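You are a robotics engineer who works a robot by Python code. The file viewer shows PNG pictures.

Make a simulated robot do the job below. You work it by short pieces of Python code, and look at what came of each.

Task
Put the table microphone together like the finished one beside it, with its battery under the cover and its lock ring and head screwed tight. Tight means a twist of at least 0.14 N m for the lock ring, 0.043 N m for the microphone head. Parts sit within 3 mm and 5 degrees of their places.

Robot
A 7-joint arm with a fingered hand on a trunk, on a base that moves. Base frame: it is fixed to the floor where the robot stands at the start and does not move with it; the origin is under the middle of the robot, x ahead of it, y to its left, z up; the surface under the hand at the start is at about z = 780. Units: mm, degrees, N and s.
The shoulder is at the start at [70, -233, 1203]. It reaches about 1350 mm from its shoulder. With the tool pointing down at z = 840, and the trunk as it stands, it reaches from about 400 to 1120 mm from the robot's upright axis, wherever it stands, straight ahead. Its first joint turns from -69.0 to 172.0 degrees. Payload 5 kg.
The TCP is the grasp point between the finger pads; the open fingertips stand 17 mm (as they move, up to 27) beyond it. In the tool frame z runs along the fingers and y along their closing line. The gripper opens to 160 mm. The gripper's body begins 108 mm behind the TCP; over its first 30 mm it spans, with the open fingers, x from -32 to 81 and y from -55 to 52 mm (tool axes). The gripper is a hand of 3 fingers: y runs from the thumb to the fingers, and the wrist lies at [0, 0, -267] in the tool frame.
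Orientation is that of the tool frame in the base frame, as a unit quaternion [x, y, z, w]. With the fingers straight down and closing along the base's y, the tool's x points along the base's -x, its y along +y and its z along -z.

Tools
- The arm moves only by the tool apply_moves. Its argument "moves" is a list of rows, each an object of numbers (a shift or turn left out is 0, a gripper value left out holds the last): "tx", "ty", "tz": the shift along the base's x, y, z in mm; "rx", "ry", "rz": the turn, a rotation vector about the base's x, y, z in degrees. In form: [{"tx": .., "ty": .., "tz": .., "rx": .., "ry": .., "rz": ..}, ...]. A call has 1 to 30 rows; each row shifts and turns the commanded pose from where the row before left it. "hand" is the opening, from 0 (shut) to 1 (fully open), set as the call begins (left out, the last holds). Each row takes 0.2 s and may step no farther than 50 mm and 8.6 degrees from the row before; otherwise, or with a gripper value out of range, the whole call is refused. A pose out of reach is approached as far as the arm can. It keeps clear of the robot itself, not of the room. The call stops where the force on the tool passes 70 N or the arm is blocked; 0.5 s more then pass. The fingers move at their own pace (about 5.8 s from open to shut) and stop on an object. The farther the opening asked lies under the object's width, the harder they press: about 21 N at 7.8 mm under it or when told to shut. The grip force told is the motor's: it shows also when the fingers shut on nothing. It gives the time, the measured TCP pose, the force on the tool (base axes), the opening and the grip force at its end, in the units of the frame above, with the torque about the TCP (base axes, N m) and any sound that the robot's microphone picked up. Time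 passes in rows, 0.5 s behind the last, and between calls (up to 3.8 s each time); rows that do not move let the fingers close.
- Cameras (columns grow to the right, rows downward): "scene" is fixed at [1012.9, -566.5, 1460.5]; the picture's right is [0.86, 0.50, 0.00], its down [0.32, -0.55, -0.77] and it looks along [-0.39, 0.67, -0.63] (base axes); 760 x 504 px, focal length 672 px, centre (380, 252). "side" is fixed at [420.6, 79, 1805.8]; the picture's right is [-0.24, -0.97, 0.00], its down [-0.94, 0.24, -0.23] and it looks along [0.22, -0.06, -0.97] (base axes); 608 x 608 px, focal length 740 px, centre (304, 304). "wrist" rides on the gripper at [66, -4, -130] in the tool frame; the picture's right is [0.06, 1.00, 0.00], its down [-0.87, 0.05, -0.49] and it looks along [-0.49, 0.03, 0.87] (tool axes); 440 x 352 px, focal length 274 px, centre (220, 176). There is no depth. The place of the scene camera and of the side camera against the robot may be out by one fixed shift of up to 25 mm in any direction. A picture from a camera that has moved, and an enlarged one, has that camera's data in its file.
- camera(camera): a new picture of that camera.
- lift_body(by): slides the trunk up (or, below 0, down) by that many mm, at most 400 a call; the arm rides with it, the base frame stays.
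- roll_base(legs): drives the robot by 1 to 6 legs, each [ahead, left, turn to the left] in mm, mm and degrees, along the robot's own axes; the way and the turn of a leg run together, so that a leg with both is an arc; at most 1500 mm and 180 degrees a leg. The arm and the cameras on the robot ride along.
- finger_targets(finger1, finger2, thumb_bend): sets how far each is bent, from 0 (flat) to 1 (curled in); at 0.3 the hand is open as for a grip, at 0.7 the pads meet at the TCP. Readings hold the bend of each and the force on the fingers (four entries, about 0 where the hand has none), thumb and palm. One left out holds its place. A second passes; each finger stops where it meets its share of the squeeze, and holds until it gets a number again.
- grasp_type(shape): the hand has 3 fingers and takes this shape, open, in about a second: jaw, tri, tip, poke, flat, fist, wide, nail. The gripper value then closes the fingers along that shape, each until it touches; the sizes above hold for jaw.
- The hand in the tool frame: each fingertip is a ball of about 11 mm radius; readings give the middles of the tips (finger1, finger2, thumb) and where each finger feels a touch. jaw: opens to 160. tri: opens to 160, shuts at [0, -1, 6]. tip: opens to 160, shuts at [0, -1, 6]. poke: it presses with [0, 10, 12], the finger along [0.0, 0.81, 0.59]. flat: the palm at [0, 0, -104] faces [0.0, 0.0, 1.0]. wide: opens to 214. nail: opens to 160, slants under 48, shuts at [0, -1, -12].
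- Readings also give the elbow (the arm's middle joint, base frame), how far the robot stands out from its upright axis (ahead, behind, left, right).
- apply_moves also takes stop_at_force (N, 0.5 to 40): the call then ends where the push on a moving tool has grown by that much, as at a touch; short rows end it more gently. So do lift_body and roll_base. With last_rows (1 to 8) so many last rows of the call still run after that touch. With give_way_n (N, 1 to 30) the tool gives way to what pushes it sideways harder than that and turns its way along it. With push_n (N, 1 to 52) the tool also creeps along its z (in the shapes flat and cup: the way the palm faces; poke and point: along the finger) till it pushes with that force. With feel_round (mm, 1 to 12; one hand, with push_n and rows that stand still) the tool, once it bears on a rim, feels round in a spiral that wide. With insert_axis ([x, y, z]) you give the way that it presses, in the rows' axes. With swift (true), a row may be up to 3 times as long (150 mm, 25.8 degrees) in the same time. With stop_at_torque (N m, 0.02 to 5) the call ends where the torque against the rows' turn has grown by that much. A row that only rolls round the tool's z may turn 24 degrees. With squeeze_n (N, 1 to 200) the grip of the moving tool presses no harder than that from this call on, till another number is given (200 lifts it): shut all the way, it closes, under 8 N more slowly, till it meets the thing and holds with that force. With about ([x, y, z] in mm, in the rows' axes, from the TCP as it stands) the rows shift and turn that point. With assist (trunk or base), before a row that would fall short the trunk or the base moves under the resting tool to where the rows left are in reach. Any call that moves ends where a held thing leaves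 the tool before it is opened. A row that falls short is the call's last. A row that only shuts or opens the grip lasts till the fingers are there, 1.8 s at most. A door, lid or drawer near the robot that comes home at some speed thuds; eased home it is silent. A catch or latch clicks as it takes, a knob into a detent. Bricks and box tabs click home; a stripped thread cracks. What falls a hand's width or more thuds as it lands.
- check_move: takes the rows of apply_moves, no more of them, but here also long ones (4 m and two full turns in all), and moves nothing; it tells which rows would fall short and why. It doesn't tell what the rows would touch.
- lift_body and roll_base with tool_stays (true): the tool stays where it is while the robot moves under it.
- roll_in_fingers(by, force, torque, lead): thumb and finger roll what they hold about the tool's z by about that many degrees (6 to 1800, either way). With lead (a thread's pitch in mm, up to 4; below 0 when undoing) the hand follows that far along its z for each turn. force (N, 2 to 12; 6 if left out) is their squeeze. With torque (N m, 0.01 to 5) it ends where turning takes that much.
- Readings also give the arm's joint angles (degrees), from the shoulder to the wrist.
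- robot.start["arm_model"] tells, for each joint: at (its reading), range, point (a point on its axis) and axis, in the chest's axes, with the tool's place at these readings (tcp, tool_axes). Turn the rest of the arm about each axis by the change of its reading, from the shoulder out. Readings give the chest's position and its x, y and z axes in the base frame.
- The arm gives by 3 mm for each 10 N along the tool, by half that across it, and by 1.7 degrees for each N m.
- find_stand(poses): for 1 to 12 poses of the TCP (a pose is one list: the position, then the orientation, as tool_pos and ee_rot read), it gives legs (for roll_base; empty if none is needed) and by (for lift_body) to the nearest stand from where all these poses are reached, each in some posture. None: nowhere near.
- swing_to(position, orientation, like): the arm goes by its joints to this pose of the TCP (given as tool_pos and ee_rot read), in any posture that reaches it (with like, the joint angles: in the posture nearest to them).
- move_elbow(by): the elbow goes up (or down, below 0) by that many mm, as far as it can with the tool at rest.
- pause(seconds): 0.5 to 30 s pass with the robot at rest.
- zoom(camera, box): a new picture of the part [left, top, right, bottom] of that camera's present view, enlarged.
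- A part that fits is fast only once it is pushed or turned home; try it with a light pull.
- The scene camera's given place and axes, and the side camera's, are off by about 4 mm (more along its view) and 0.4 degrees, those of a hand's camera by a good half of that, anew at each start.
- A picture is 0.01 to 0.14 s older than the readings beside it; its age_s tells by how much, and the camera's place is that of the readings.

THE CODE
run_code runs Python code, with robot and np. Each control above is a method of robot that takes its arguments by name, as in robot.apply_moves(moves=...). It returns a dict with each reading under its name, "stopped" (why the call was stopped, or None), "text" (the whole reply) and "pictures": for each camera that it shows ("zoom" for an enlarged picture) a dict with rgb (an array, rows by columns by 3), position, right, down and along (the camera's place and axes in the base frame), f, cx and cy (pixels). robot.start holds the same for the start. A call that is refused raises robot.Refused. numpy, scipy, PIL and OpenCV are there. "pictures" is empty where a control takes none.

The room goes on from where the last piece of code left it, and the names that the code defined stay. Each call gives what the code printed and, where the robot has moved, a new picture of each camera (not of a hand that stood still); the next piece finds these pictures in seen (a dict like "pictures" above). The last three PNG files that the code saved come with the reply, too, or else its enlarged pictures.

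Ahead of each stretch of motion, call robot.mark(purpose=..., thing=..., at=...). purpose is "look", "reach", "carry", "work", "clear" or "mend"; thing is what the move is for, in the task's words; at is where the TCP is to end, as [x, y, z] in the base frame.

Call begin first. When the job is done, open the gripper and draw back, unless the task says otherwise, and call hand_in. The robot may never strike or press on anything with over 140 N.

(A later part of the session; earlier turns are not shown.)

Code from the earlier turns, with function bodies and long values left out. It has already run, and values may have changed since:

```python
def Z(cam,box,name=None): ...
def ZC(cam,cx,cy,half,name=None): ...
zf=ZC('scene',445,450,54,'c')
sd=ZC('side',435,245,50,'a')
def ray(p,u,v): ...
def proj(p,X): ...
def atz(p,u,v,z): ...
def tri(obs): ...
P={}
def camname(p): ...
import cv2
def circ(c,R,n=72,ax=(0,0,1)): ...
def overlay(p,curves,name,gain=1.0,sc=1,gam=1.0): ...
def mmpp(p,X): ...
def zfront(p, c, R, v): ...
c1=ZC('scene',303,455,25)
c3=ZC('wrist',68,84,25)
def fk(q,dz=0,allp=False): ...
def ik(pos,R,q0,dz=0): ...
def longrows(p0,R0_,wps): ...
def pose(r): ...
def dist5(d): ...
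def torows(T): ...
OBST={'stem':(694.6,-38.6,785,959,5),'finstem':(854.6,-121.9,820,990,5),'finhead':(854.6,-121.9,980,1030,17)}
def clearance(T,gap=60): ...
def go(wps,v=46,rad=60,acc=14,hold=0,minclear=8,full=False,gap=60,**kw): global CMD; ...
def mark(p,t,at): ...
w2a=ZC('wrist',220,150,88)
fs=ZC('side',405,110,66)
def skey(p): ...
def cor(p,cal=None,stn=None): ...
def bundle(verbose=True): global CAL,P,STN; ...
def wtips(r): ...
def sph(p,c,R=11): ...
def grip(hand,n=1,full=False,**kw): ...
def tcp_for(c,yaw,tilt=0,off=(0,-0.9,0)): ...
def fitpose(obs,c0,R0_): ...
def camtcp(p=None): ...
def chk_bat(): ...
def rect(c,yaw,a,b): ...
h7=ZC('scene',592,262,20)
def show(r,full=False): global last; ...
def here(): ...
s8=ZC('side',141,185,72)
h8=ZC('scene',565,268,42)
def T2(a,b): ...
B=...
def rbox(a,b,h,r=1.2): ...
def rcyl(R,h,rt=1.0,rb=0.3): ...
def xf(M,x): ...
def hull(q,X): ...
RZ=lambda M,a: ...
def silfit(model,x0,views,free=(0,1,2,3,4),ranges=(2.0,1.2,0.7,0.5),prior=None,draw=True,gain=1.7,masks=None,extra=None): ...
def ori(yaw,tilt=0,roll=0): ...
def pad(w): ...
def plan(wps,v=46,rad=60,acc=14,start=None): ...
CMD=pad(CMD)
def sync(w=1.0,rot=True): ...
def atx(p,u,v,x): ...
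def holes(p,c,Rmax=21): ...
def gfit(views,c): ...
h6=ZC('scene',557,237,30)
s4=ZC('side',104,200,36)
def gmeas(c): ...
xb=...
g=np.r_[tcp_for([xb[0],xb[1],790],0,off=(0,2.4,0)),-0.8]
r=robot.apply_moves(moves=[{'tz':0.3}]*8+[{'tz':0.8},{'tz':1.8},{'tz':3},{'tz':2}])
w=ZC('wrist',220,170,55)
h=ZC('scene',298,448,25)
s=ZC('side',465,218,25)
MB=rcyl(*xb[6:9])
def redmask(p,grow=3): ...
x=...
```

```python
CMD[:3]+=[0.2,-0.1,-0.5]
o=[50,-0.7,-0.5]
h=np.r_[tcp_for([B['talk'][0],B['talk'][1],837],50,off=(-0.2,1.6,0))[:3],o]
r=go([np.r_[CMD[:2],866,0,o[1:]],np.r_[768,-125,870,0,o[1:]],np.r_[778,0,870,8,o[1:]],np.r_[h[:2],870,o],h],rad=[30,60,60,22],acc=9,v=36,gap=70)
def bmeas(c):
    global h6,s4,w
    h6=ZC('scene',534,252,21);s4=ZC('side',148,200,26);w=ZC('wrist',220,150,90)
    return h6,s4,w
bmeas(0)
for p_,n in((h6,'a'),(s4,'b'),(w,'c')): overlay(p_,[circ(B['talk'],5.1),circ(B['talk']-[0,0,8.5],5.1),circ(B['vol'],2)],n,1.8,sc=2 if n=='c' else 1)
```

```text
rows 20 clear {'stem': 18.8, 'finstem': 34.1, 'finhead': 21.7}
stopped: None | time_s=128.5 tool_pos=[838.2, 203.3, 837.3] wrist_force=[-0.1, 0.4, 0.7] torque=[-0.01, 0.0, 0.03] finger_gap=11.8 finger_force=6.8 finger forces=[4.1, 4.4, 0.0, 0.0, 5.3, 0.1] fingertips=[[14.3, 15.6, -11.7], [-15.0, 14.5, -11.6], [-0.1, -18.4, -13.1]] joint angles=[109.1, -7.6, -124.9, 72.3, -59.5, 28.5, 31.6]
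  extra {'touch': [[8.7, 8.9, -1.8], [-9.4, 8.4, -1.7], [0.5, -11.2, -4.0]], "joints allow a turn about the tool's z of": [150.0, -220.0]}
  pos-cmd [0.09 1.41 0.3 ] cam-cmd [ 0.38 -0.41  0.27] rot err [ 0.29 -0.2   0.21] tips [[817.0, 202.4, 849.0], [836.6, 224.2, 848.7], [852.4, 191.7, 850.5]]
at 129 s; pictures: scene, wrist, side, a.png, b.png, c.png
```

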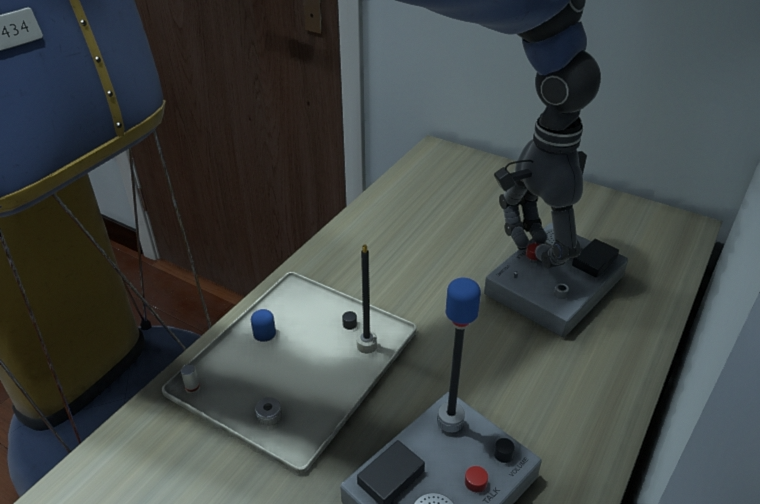

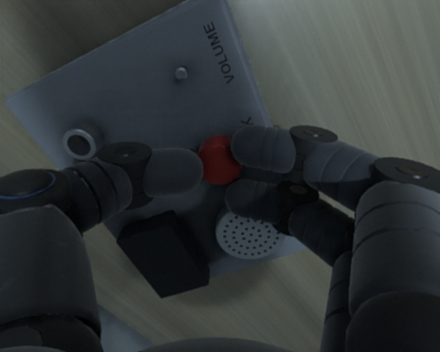

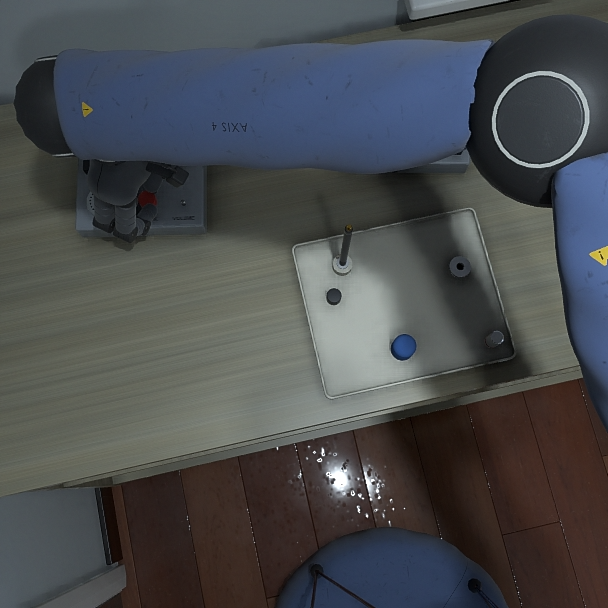

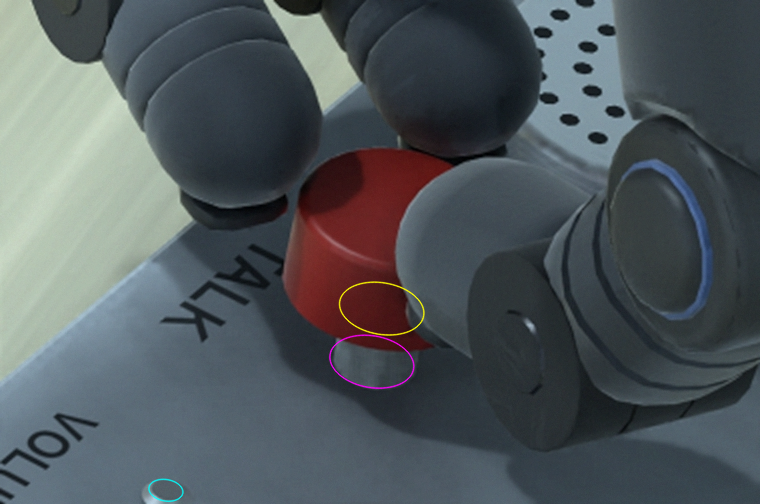

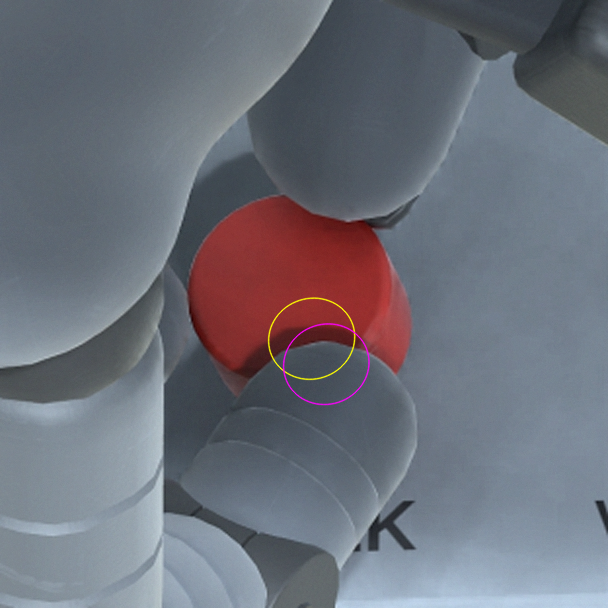

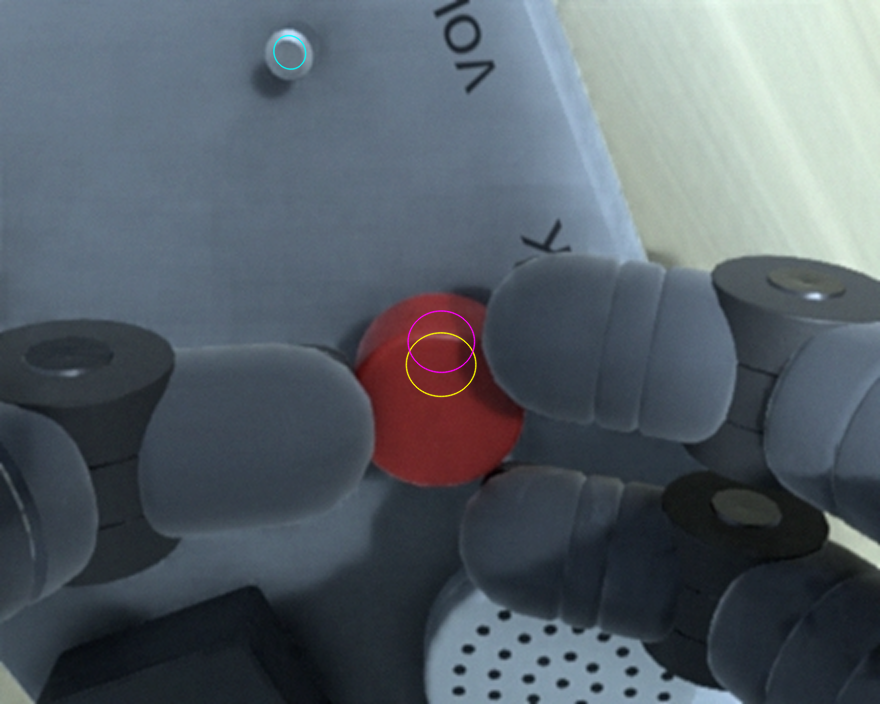

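```python
x=silfit(MB,np.r_[B['talk']+[0,0,17],0,0,0],[h6,s4],free=(0,1,2,3,4),prior=[5,5,5,2,2,2],masks=[lambda u,v:(u<395)|((v<165)&(u<445))|((v>335)&(u<430)),lambda u,v:((u<275)&(v<385))|((u>385)&(v>235)&(v<365))])
print('bottom off',xf(np.array([[0,0,-xb[7]]]),x)[0]-B['talk'])
xt=silfit(lambda x:rcyl(x[6],8.6,1.0,0.01),np.r_[B['talk'],0,0,0,5.1],[h8,s8],free=(0,1,2,6),ranges=(.8,.5,.4),draw=False)
xv=silfit(lambda x:rcyl(x[6],9.3,1.0,0.01),np.r_[B['vol'],0,0,0,3],[h8,s8],free=(0,1,2,6),ranges=(.8,.5,.4),draw=False)
xs=silfit(lambda x:rcyl(x[6],14,1.0,0.01),np.r_[B['socket'],0,0,0,9.3],[h8,s8],free=(0,1,2,6),ranges=(.8,.5,.4),draw=False)
print(B)
```

```text
fit [836.97 202.5  844.14  -0.43   0.61   0.  ] n [75, 59] med 0.073
bottom off [-0.19 -0.68  3.28]
fit [837.23 203.43 827.16   0.     0.     0.     4.97] n [49, 42] med 0.096
fit [827.05 156.61 828.01   0.     0.     0.     3.  ] n [41, 24] med 0.066
fit [895.4  151.97 832.69   0.     0.     0.     8.83] n [82, 84] med 0.112
{'bat': array([916.12, 246.56, 831.81]), 'socket': array([895.43, 151.89, 832.82]), 'talk': array([837.01, 203.07, 827.35]), 'vol': array([826.78, 156.64, 828.19]), 'spk': array([854.15, 262.77, 823.12])}
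at 129 s; pictures: a.png, b.png
```

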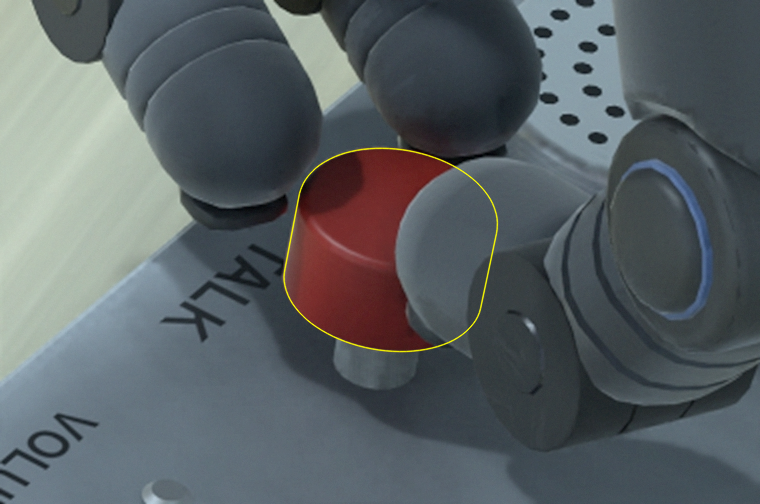

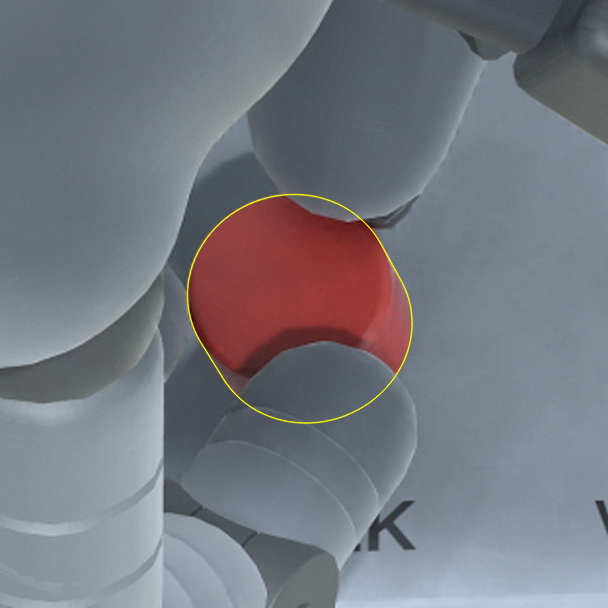

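```python
B['talk'][:2]=[837.15,203.3];B['vol'][:2]=[826.95,156.6]
mark('work','talk button cap',[CMD[0],CMD[1],826])
r=go([CMD+[0.35,0.7,-1,0,0,0],CMD+[0.35,0.7,-14.5,0,0,0]],v=1.2,acc=2,rad=0.3,stop_at_force=9)
bmeas(0)
x=silfit(MB,np.r_[B['talk'][:2],here()[2]+7.3,0,0,0],[h6,s4],free=(0,1,2,3,4),prior=[5,5,5,2,2,2],masks=[lambda u,v:(u<385),lambda u,v:((u<290)&(v<400))|((u>400)&(v>265)&(v<385))])
print('off',x[:3]-B['talk'])
```

```text
rows 13 clear {'stem': 190.3, 'finstem': 247.7, 'finhead': 236.1}
stopped: None | time_s=131.3 tool_pos=[838.4, 203.0, 826.7] wrist_force=[0.4, 0.4, 6.3] torque=[-0.01, -0.03, 0.0] finger_gap=12.3 finger_force=7.1 finger forces=[5.1, 5.7, 0.0, 0.0, 8.4, 0.0] fingertips=[[14.3, 15.6, -11.7], [-15.0, 14.5, -11.6], [-0.1, -18.4, -13.1]] joint angles=[108.2, -7.7, -125.1, 72.0, -59.2, 27.8, 31.6]
  extra {'touch': [[8.9, 8.8, -1.5], [-9.7, 8.1, -1.6], [1.3, -10.9, -2.7]], "joints allow a turn about the tool's z of": [150.0, -220.0]}
  pos-cmd [-0.06  0.41  4.2 ] cam-cmd [1.2  0.7  2.95] rot err [ 0.44 -0.26  0.16] tips [[817.2, 202.1, 838.3], [836.8, 223.9, 838.1], [852.5, 191.4, 839.9]]
fit [837.01 203.28 833.76  -0.     0.26   0.  ] n [59, 54] med 0.058
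off [-0.14 -0.02  6.41]
at 131 s; pictures: scene, wrist, side, a.png, b.png
```

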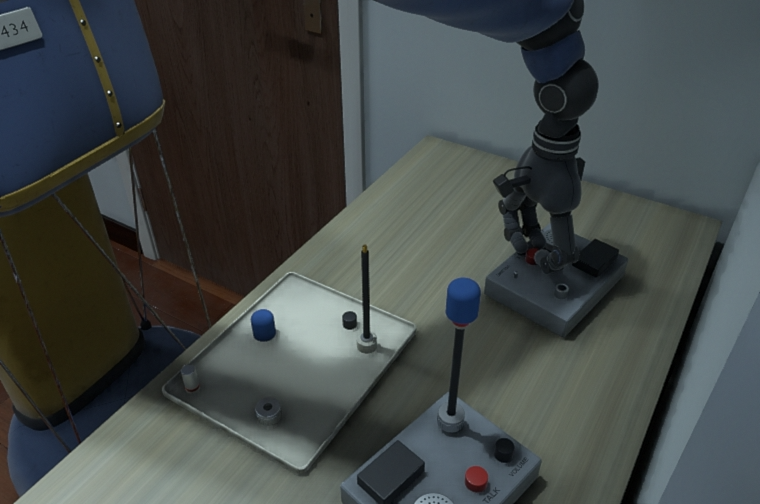

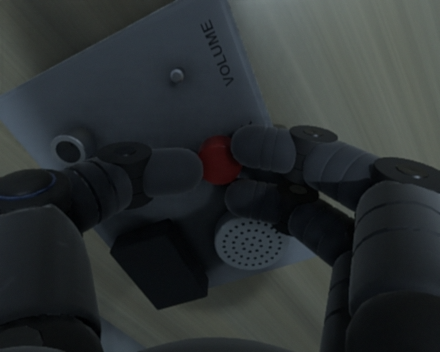

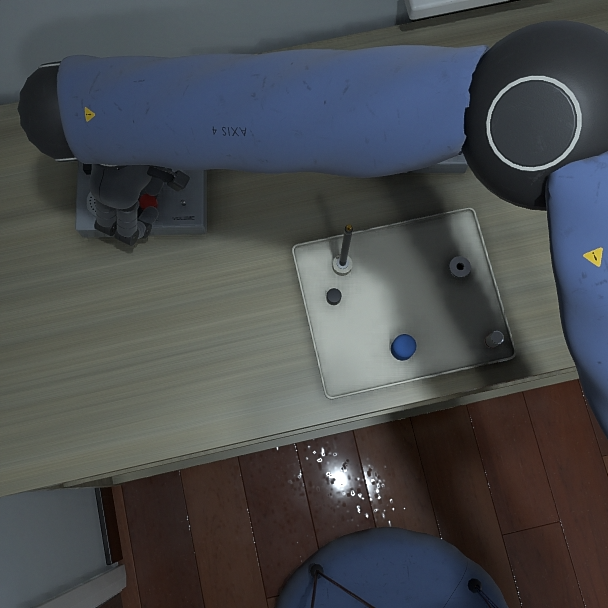

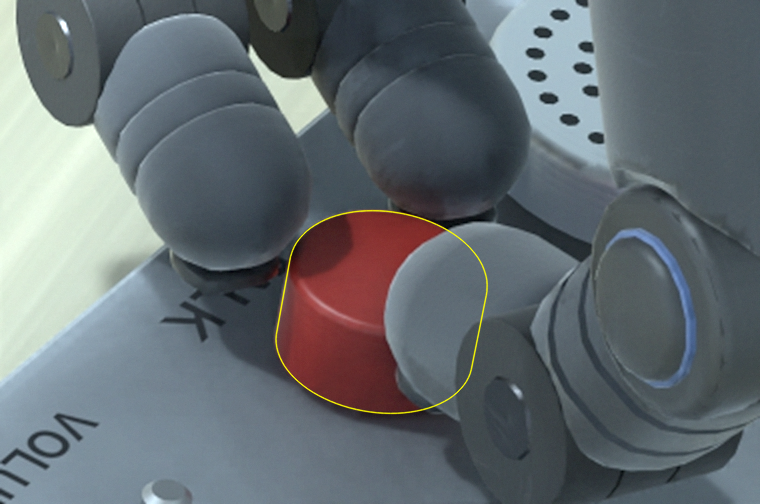

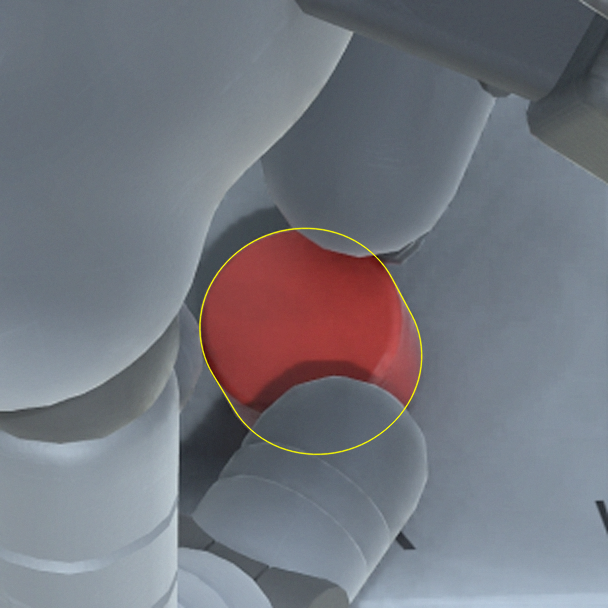

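```python
r=robot.apply_moves(moves=[{'tz':-0.6}]*4,squeeze_n=9);CMD[2]-=2.4;show(r)
bmeas(0)
x=silfit(MB,np.r_[B['talk'][:2],833,0,0,0],[h6,s4],free=(0,1,2,3,4),prior=[5,5,5,2,2,2],masks=[lambda u,v:(u<385),lambda u,v:((u<290)&(v<400))|((u>400)&(v>265)&(v<385))])
print('off',x[:3]-B['talk'])
xfb=silfit(MB,np.r_[P['fbutton']+[0,0,1],0,0,0],[zf,fs],free=(0,1,2),draw=False)
print('fin base top',T2((zf,591,462),(fs,270,186)))
```

```text
stopped: None | time_s=132.2 tool_pos=[838.5, 202.7, 825.5] wrist_force=[-0.7, 2.2, 10.1] torque=[-0.04, 0.03, -0.03] finger_gap=12.6 finger_force=8.9 finger forces=[7.8, 7.7, 0.0, 0.0, 10.1, 0.0] fingertips=[[14.3, 15.6, -11.7], [-15.7, 16.1, -12.4], [-0.1, -18.4, -13.1]] joint angles=[108.1, -7.8, -125.2, 71.7, -59.2, 27.9, 31.4]
  extra {'touch': [[8.7, 8.7, -1.7], [-9.1, 8.2, -2.3], [2.2, -11.0, -3.6]], "joints allow a turn about the tool's z of": [150.0, -220.0], 'heard': 'snap'}
  pos-cmd [0.04 0.11 5.4 ] cam-cmd [0.1  0.5  4.75] rot err [ 0.44 -0.26  0.16] tips [[817.3, 201.8, 837.1], [836.2, 225.2, 837.7], [852.6, 191.1, 838.7]]
fit [837.62 203.47 832.67  -0.52   1.43   0.  ] n [47, 55] med 0.067
off [0.47 0.17 5.32]
fit [ 911.47 -176.05  832.76    0.      0.      0.  ] n [114, 116] med 0.051
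fin base top [ 930.53 -182.49  820.52]
at 132 s; pictures: scene, wrist, side, a.png, b.png
```

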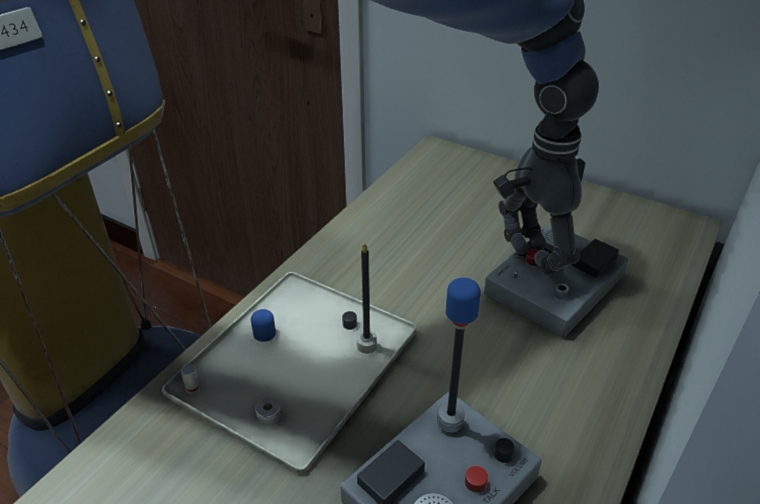

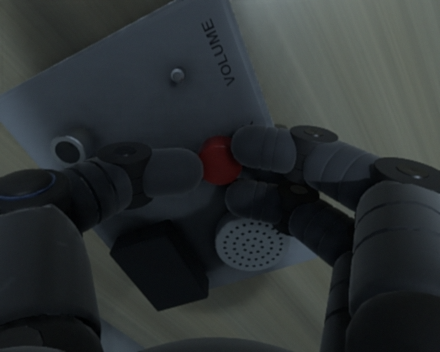

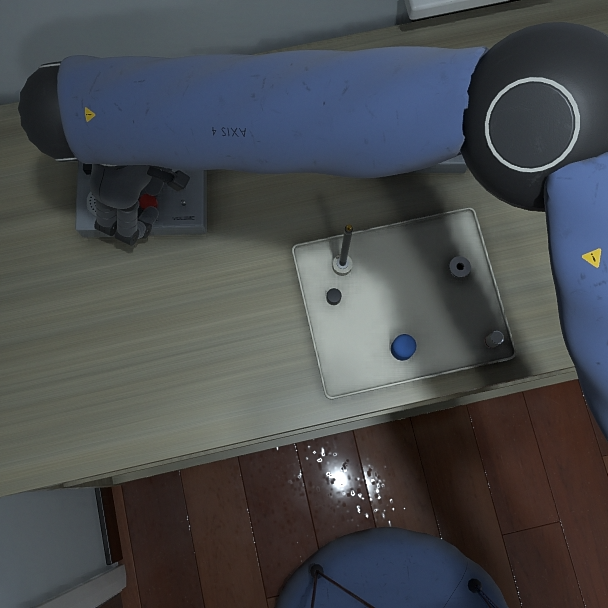

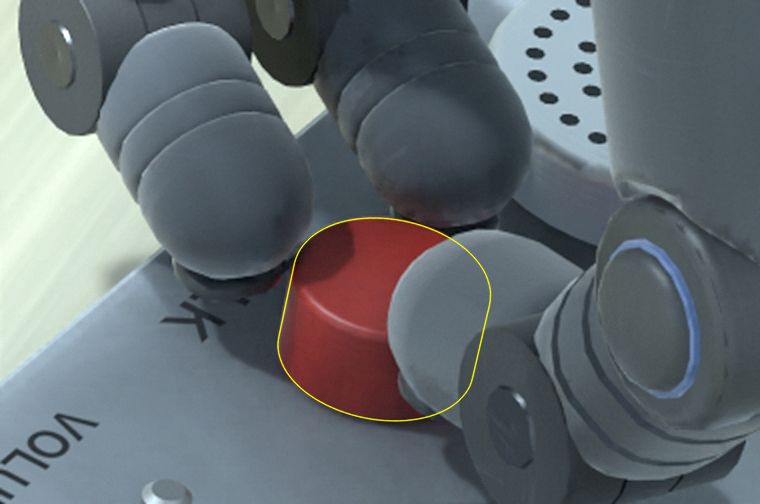

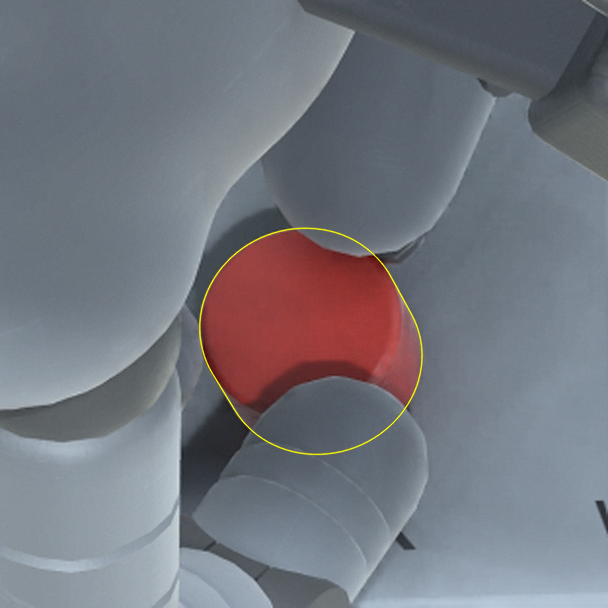

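```python
r=robot.apply_moves(moves=[{'tz':1.8}]*3+[{'tz':0}]*2);CMD[2]+=5.4;show(r)
bmeas(0)
x=silfit(MB,np.r_[B['talk'][:2],833,0,0,0],[h6,s4],free=(0,1,2),masks=[lambda u,v:(u<385),lambda u,v:((u<290)&(v<400))|((u>400)&(v>265)&(v<385))],draw=False)
assert x[2]<833.5
mark('clear','talk button cap',[CMD[0],CMD[1],890])
r=grip(22/160);sync(0.7)
r=go([[CMD[0],CMD[1],870,50,0],[CMD[0]-10,CMD[1]-18,905,45,0]],v=24,acc=10,rad=20)
r=robot.grasp_type(shape='jaw');show(r)
ST=(P['stemtip']+P['flange'])/2
def tcp6(c,yaw,tilt,roll,off): return np.r_[np.array(c,float)-ori(yaw,tilt,roll)@np.array(off,float),yaw,tilt,roll]
SOFF=(7.8,-0.4,5)
g=tcp6([ST[0],ST[1],922],0,0,2.5,SOFF)
mark('reach','gooseneck stem',g)
del OBST['stem']
r=go([[790,125,1010,30,0],np.r_[g[:2],1015,g[3:]],g],v=24,acc=6,rad=[70,35],gap=120,hand=26/160)
w=ZC('wrist',220,160,88);h=ZC('scene',365,268,35);s=ZC('side',346,240,40)
for p_,n in((w,'a'),(h,'b'),(s,'c')): overlay(p_,[circ([ST[0],ST[1],922],4.85),circ(P['stemtip'],3),circ(P['flange'],8.5)],n,1.8,sc=2 if n=='a' else 1,gam=0.85)
```

```text
stopped: None | time_s=133.3 tool_pos=[838.4, 204.0, 826.8] wrist_force=[0.5, 0.6, -1.4] torque=[-0.03, 0.0, 0.01] finger_gap=11.4 finger_force=8.7 finger forces=[5.3, 5.8, 0.0, 0.0, 7.2, 0.0] fingertips=[[14.3, 15.6, -11.7], [-14.7, 14.9, -12.4], [-0.1, -18.4, -13.1]] joint angles=[108.2, -7.8, -125.1, 71.9, -59.4, 27.8, 31.5]
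  extra {'mean force': [0.99, 1.33, -0.44], 'touch': [[8.7, 8.1, -2.2], [-9.6, 7.7, -2.1], [1.3, -11.6, -2.9]], "joints allow a turn about the tool's z of": [150.0, -220.0]}
  pos-cmd [-0.06  1.41  1.3 ] cam-cmd [0.16 1.19 0.54] rot err [ 0.39 -0.16  0.16] tips [[817.2, 203.1, 838.5], [836.4, 224.9, 839.0], [852.6, 192.4, 840.0]]
fit [837.47 203.41 832.75   0.     0.     0.  ] n [55, 54] med 0.058
stopped: None | time_s=135.0 tool_pos=[837.7, 203.4, 826.3] wrist_force=[0.6, 0.1, 0.1] torque=[0.03, -0.01, -0.01] finger_gap=20.9 finger_force=0.0 finger forces=[0.0, 0.1, 0.1, 0.0, 0.0, 0.0] fingertips=[[14.5, 21.2, -10.2], [-15.5, 22.4, -11.4], [0.6, -23.1, -12.3]] joint angles=[108.1, -7.6, -125.0, 72.1, -59.3, 27.7, 31.6]
  extra {'mean force': [0.35, 0.41, -0.35], "joints allow a turn about the tool's z of": [150.0, -220.0]}
  pos-cmd [-0.76  0.81  0.8 ] cam-cmd [-0.48 -0.18 -0.06] rot err [ 0.39 -0.16  0.21] tips [[812.1, 205.9, 836.4], [830.4, 229.7, 837.5], [855.0, 188.3, 838.8]]
rows 6 clear {'stem': 177.8, 'finstem': 234.1, 'finhead': 221.0}
stopped: None | time_s=136.7 tool_pos=[828.6, 182.3, 905.1] wrist_force=[-0.3, 0.0, 0.5] torque=[-0.02, 0.02, 0.03] finger_gap=20.9 finger_force=0.0 finger forces=[0.1, 0.0, 0.1, 0.0, 0.1, 0.0] fingertips=[[14.5, 21.2, -10.2], [-15.5, 22.4, -11.4], [0.6, -23.1, -12.3]] joint angles=[113.4, -4.2, -121.6, 76.5, -62.7, 29.8, 36.4]
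  extra {"joints allow a turn about the tool's z of": [140.0, -230.0]}
  pos-cmd [ 0.58 -2.51  0.1 ] cam-cmd [ 1.38 -1.46  0.09] rot err [-0.21 -0.09 -0.08] tips [[803.3, 187.1, 915.2], [823.7, 209.1, 916.4], [844.5, 165.6, 917.5]]
stopped: None | time_s=137.6 tool_pos=[828.7, 182.5, 904.8] wrist_force=[0.5, 0.2, 0.2] torque=[0.02, -0.02, 0.02] finger_gap=156.1 finger_force=0.0 finger forces=[0.0, 0.0, 0.1, 0.0, 0.1, 0.1] fingertips=[[14.9, 85.5, 8.4], [-14.5, 83.8, 6.6], [-0.4, -87.0, 7.0]] joint angles=[113.4, -4.2, -121.6, 76.4, -62.8, 29.8, 36.4]
  pos-cmd [ 0.68 -2.31 -0.2 ] cam-cmd [ 1.68 -1.16 -0.11] rot err [-0.21 -0.09 -0.08] tips [[757.8, 232.5, 896.1], [779.8, 252.0, 897.9], [890.4, 121.2, 898.1]]
rows 20 clear {'finstem': 89.7, 'finhead': 76.9}
stopped: None | time_s=141.9 tool_pos=[702.0, -40.8, 927.6] wrist_force=[1.0, 0.0, -0.6] torque=[-0.01, 0.01, 0.01] finger_gap=26.5 finger_force=0.1 finger forces=[0.0, 0.0, 0.1, 0.0, 0.0, 0.0] fingertips=[[14.6, 23.6, 5.8], [-15.0, 23.3, 6.8], [-0.4, -25.5, 3.9]] joint angles=[115.7, 24.6, -114.4, 110.7, -67.3, 17.3, 84.9]
  extra {"joints allow a turn about the tool's z of": [90.0, -260.0]}
  pos-cmd [-0.28 -2.16  0.59] cam-cmd [ 0.76 -0.75 -0.38] rot err [-0.21  0.11  0.  ] tips [[687.4, -17.0, 922.8], [717.0, -17.2, 921.7], [702.4, -66.1, 922.7]]
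at 142 s; pictures: scene, wrist, side, a.png, b.png, c.png
```

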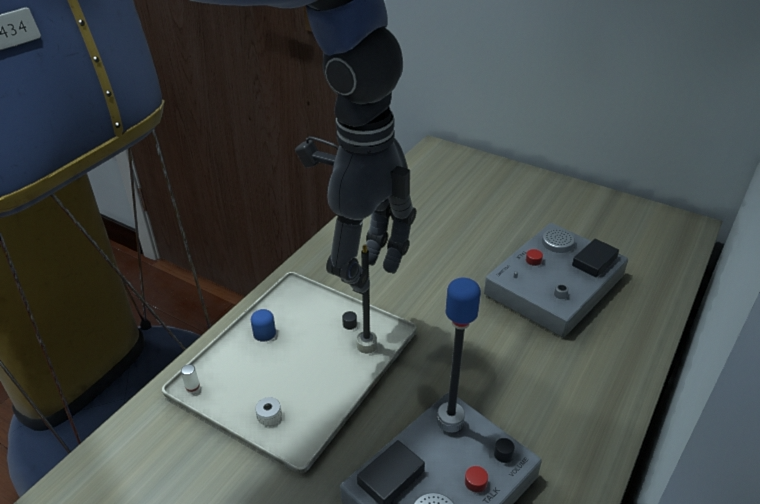

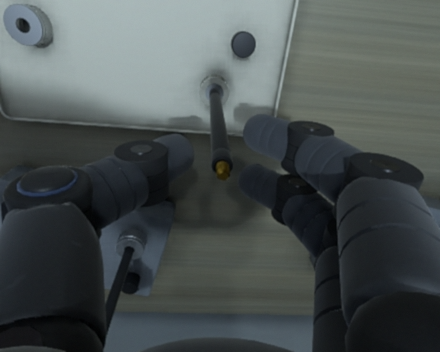

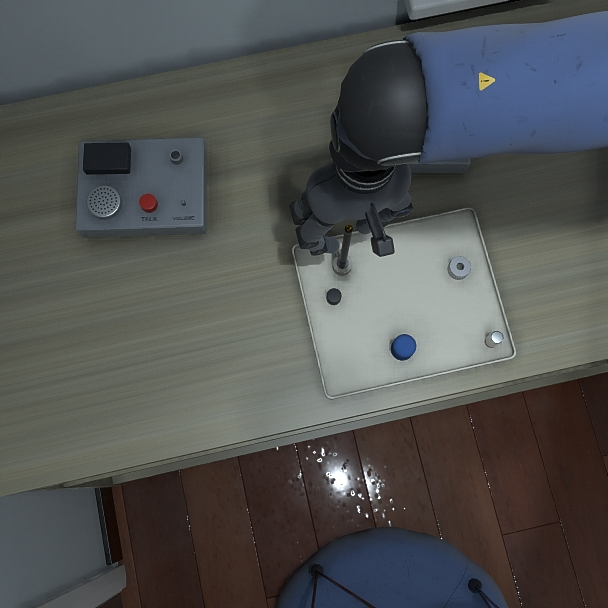

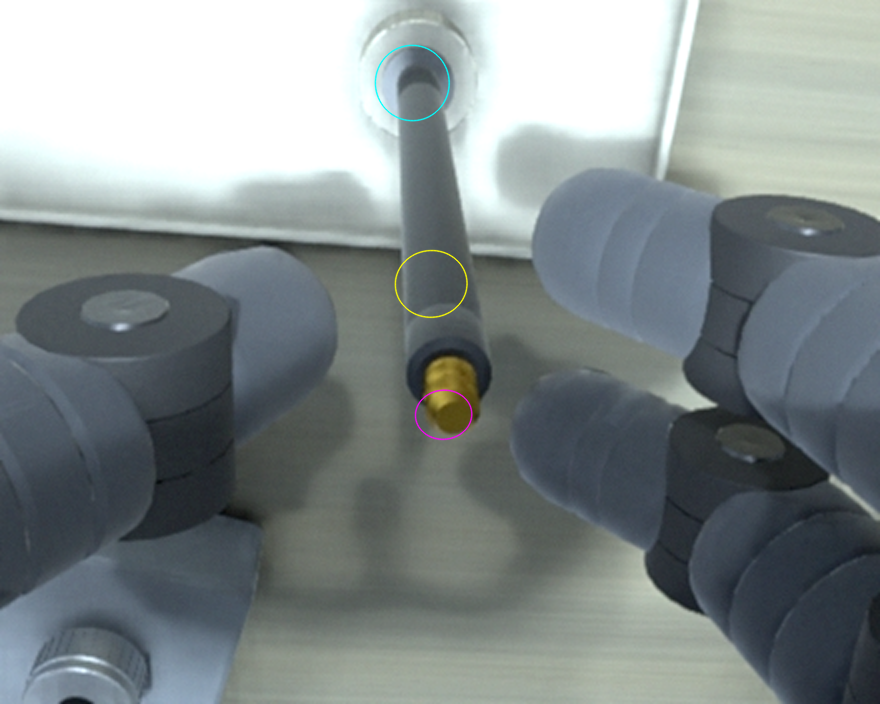

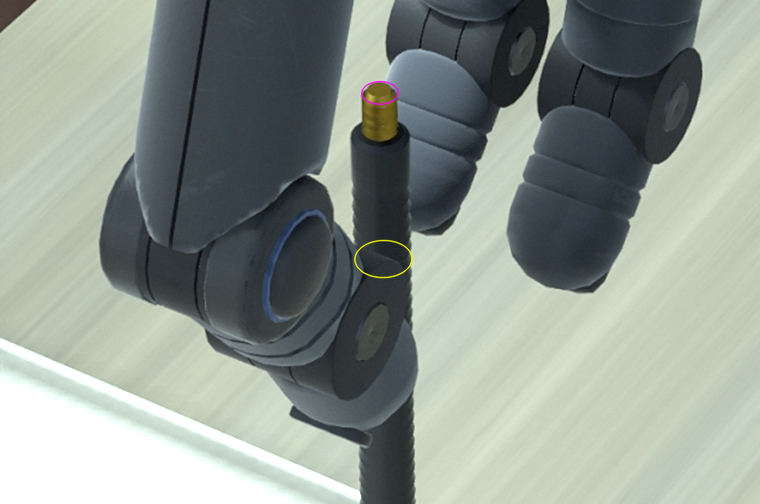

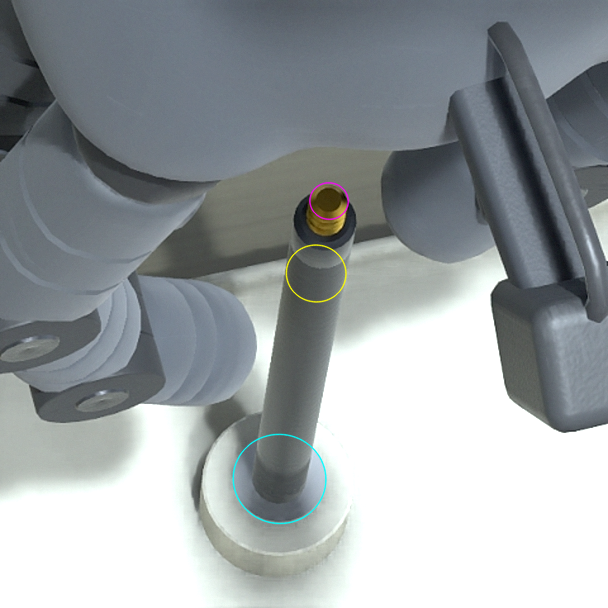

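```python
f1=atz(cor(s),194,344,921.5);th=atz(cor(s),457,188,921.5);print(f1-ST,th-ST)
r=robot.apply_moves(moves=[{'ty':0.5},{'ty':0.5}]+[{'tx':0}]*6,hand=0,squeeze_n=12);CMD[1]+=1;show(r)
w=ZC('wrist',220,140,60);h=ZC('scene',365,295,62);s=ZC('side',346,245,40)
for p_,n in((w,'a'),(h,'b'),(s,'c')): overlay(p_,[circ([ST[0],ST[1],922],4.85),circ(P['stemtip'],3),circ(P['flange'],8.5)],n,1.8,sc=2 if n=='a' else 1,gam=0.85)
```

```text
[-6.62 22.25 41.36] [  8.69 -26.13  41.36]
stopped: None | time_s=144.5 tool_pos=[700.6, -37.8, 925.8] wrist_force=[-0.7, -0.1, -0.8] torque=[0.01, 0.03, -0.04] finger_gap=0.0 finger_force=12.2 finger forces=[8.4, 0.0, 0.0, 0.1, 9.6, 0.1] fingertips=[[15.7, 11.9, 6.2], [-15.6, 2.1, 4.1], [0.0, -11.0, 3.8]] joint angles=[115.5, 24.4, -114.3, 110.6, -67.3, 17.2, 84.9]
  extra {'mean force': [0.08, 0.13, 0.16], 'touch': [[10.6, 5.1, 6.2], None, [4.2, -3.5, 5.5]], "joints allow a turn about the tool's z of": [90.0, -260.0]}
  pos-cmd [-1.68 -0.16 -1.21] cam-cmd [ 1.1  -0.58 -1.59] rot err [-0.09  0.23  0.  ] tips [[684.9, -25.7, 920.2], [716.2, -35.5, 921.7], [700.6, -48.6, 921.5]]
at 145 s; pictures: scene, wrist, side, a.png, b.png, c.png
```

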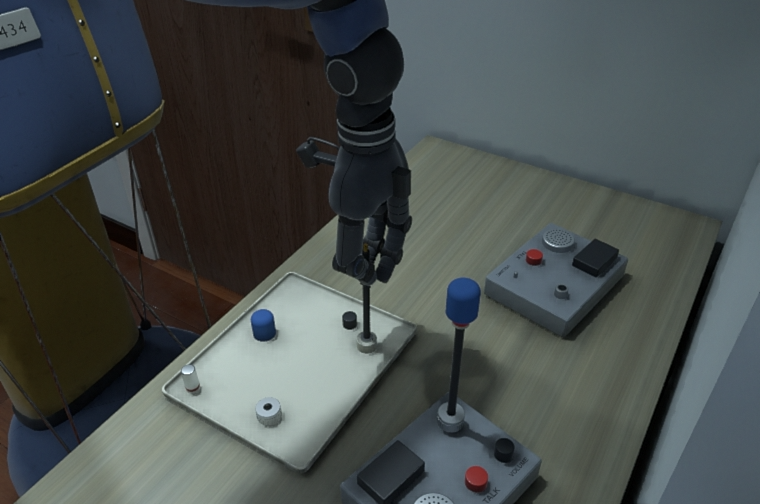

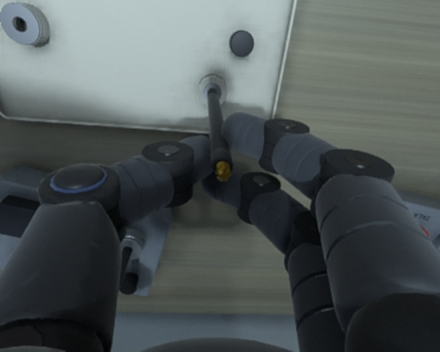

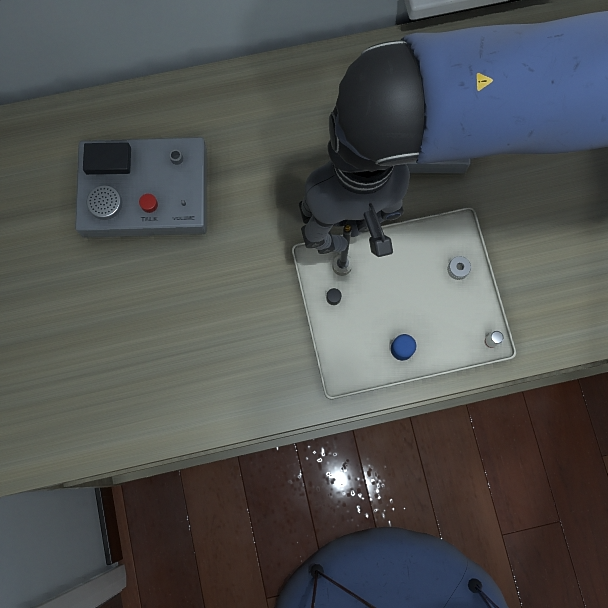

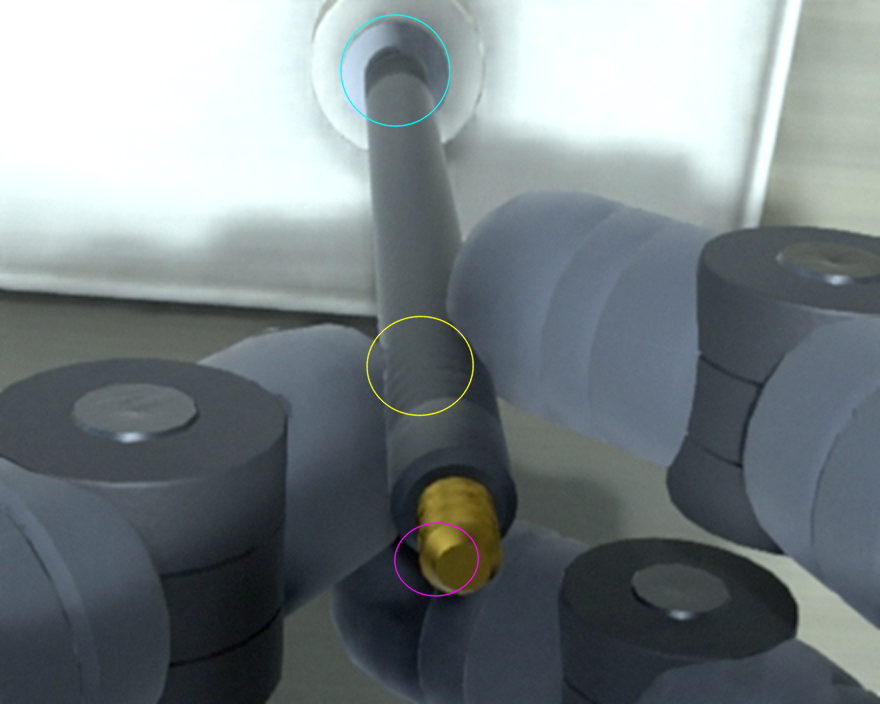

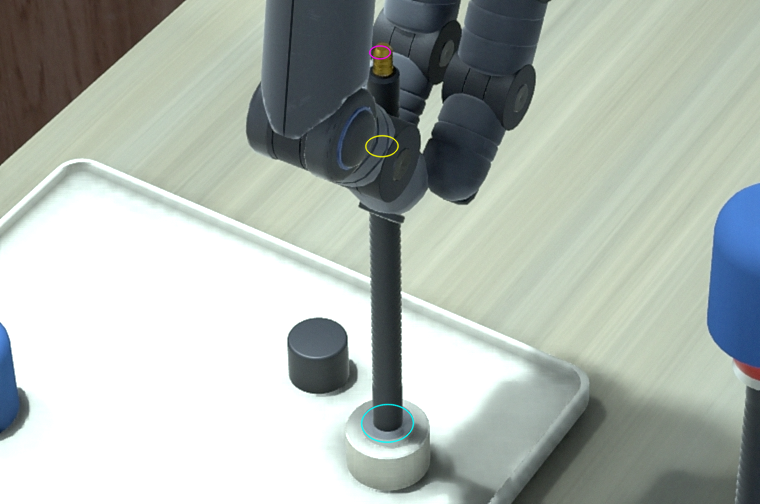

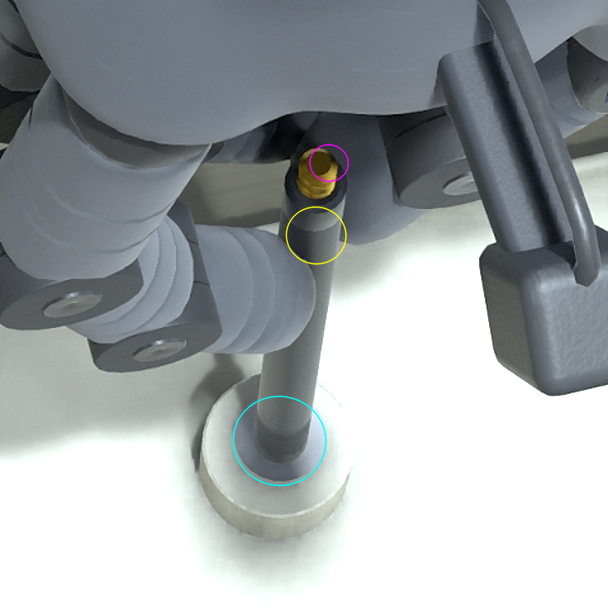

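```python
def gold(p):
    I=p['rgb'].astype(float);m=(I[...,0]>1.6*I[...,2]+8)&(I[...,1]>1.3*I[...,2]+5)&(I[...,0]>I[...,1])
    n,l,s_,cen=cv2.connectedComponentsWithStats(m.astype(np.uint8));i=1+s_[1:,4].argmax();return cen[i]+.5,s_[i,4]
print(gold(w))
mark('carry','gooseneck stem',[B['socket'][0]+7.8,B['socket'][1],960])
r=robot.apply_moves(moves=[{'tz':1.5},{'tz':2.5},{'tz':2}]+[{'tx':0}]*3);CMD[2]+=6;show(r)
w=ZC('wrist',220,140,60);h=ZC('scene',366,335,21);s=ZC('side',346,245,40);print(gold(w))
for p_,n in((w,'a'),(h,'b'),(s,'c')): overlay(p_,[circ(P['stemtip']+[0,0,6],3),circ(P['flange']+[0,0,6],8.5)],n,1.5,sc=2 if n=='a' else 1,gam=0.85)
```

```text
(array([228.9 , 266.75]), np.int32(1931))
stopped: None | time_s=145.9 tool_pos=[704.0, -38.6, 933.5] wrist_force=[-0.9, 0.3, -0.9] torque=[0.0, 0.0, -0.04] finger_gap=0.0 finger_force=11.7 finger forces=[8.7, 0.1, 0.0, 0.0, 10.0, 0.0] fingertips=[[15.0, 11.0, 7.5], [-15.6, 2.1, 4.1], [0.0, -11.0, 3.8]] joint angles=[115.9, 24.5, -114.0, 110.5, -67.6, 17.7, 84.9]
  extra {'mean force': [-0.15, -0.01, -0.33], 'touch': [[10.4, 5.4, 5.8], None, [4.1, -3.6, 5.0]], "joints allow a turn about the tool's z of": [90.0, -260.0]}
  pos-cmd [ 1.72 -0.96  0.49] cam-cmd [ 1.9  -0.18 -0.39] rot err [-0.09  0.23  0.  ] tips [[689.0, -27.3, 926.5], [719.6, -36.3, 929.4], [704.0, -49.4, 929.2]]
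(array([228.97, 266.94]), np.int32(1932))
at 146 s; pictures: scene, wrist, side, a.png, b.png, c.png
```

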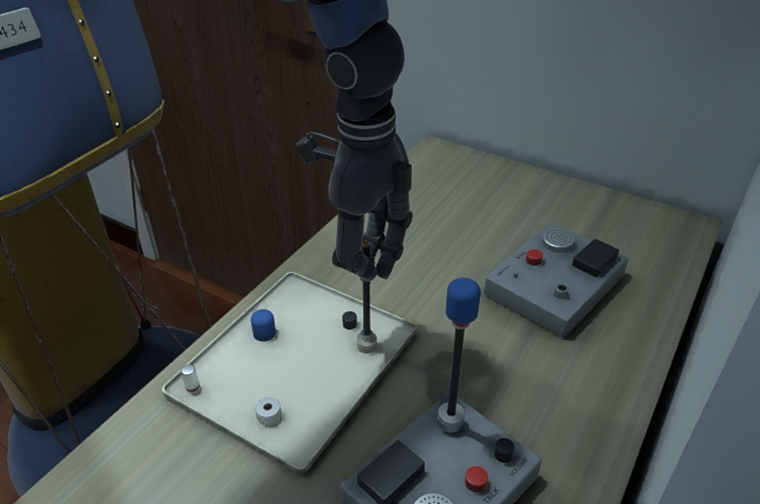

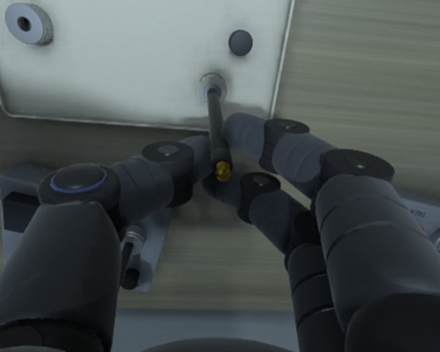

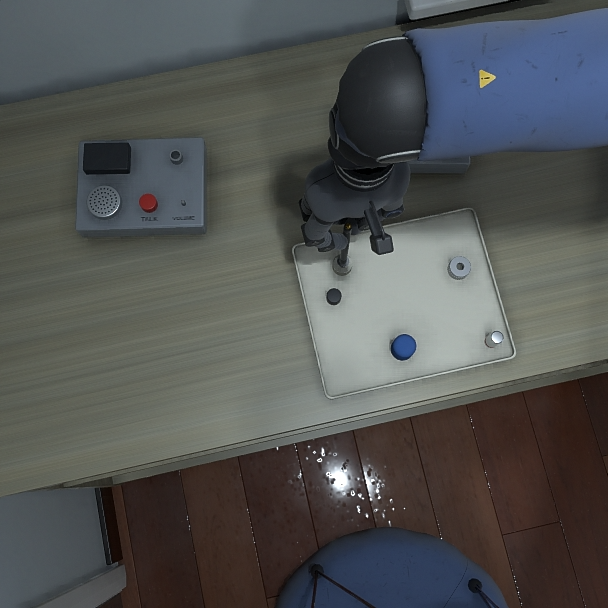

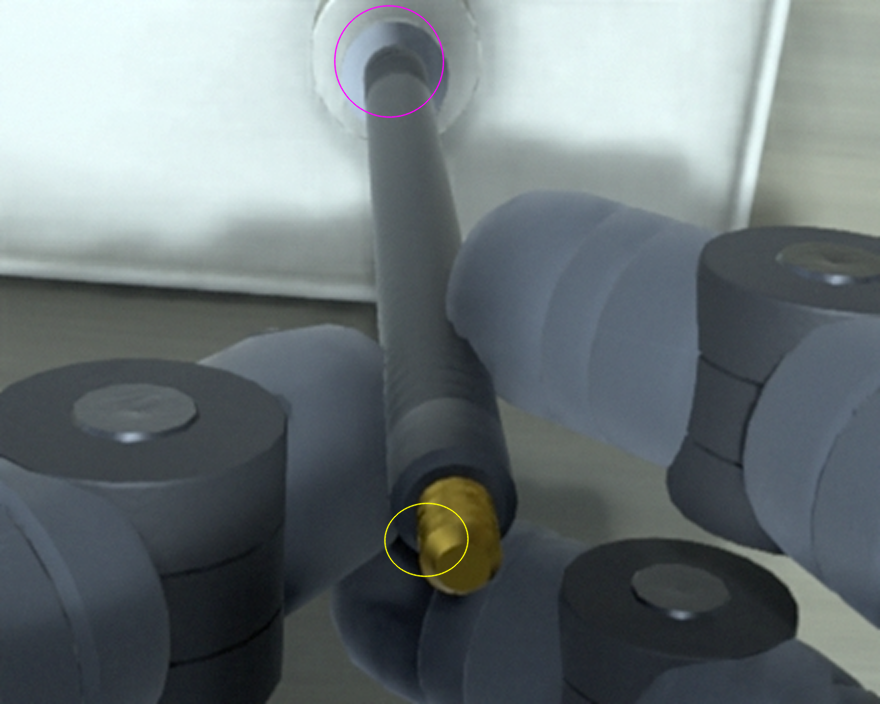

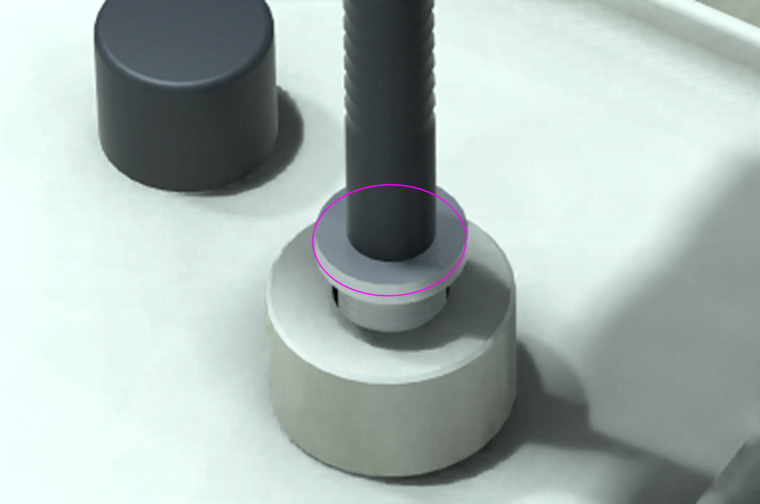

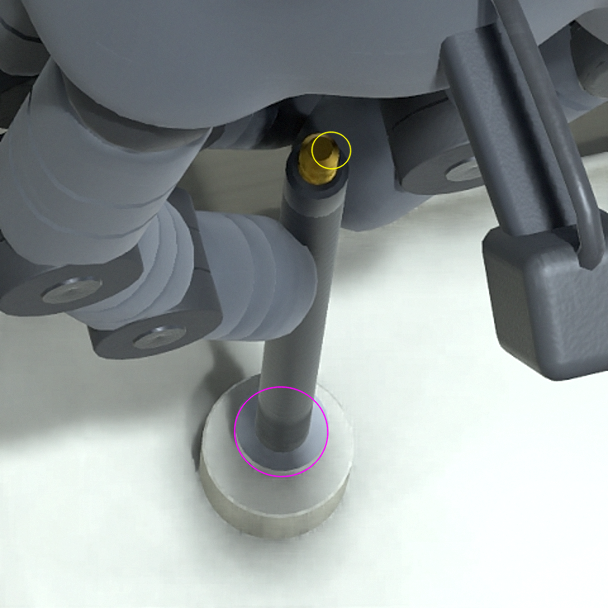

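```python
SK=B['socket']
h=[SK[0]+8.1,SK[1]-0.4,977.5,0,0,3.0]
r=go([CMD+[0,0,72,0,0,0],np.r_[h[:2],1008,h[3:]],h],rad=[30,22],acc=6,v=30)
def smeas(cv=[]):
    global h6,s4,w,h7
    h6=ZC('scene',564,281,21);s4=ZC('side',175,153,26);w=ZC('wrist',215,130,62);h7=ZC('scene',572,240,62)
smeas();print(gold(ZC('wrist',220,140,60)))
for p_,n in((h6,'a'),(s4,'b'),(w,'c')): overlay(p_,[circ(SK,6.4),np.array([SK,SK+[0,0,170]])],n,1.8,sc=2 if n=='c' else 1)
```

```text
rows 17 clear {'finstem': 96.1, 'finhead': 80.7}
stopped: None | time_s=149.6 tool_pos=[901.7, 150.7, 975.9] wrist_force=[0.0, -0.2, -0.3] torque=[-0.03, 0.02, 0.01] finger_gap=0.0 finger_force=11.6 finger forces=[9.4, 0.0, 0.1, 0.0, 10.7, 0.0] fingertips=[[15.8, 11.1, 6.2], [-15.6, 2.1, 4.1], [0.0, -11.0, 3.8]] joint angles=[113.1, -2.7, -118.5, 63.9, -70.5, 34.6, 67.2]
  extra {'touch': [[10.7, 4.0, 6.0], None, [3.7, -4.3, 4.5]], "joints allow a turn about the tool's z of": [110.0, -260.0]}
  pos-cmd [-1.83 -0.79 -1.6 ] cam-cmd [-0.13 -0.33 -0.33] rot err [-0.14  0.34  0.12] tips [[885.8, 162.1, 970.4], [917.3, 153.0, 971.8], [901.7, 139.9, 971.6]]
(array([229.96, 264.61]), np.int32(1965))
at 150 s; pictures: scene, wrist, side, a.png, b.png, c.png
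```

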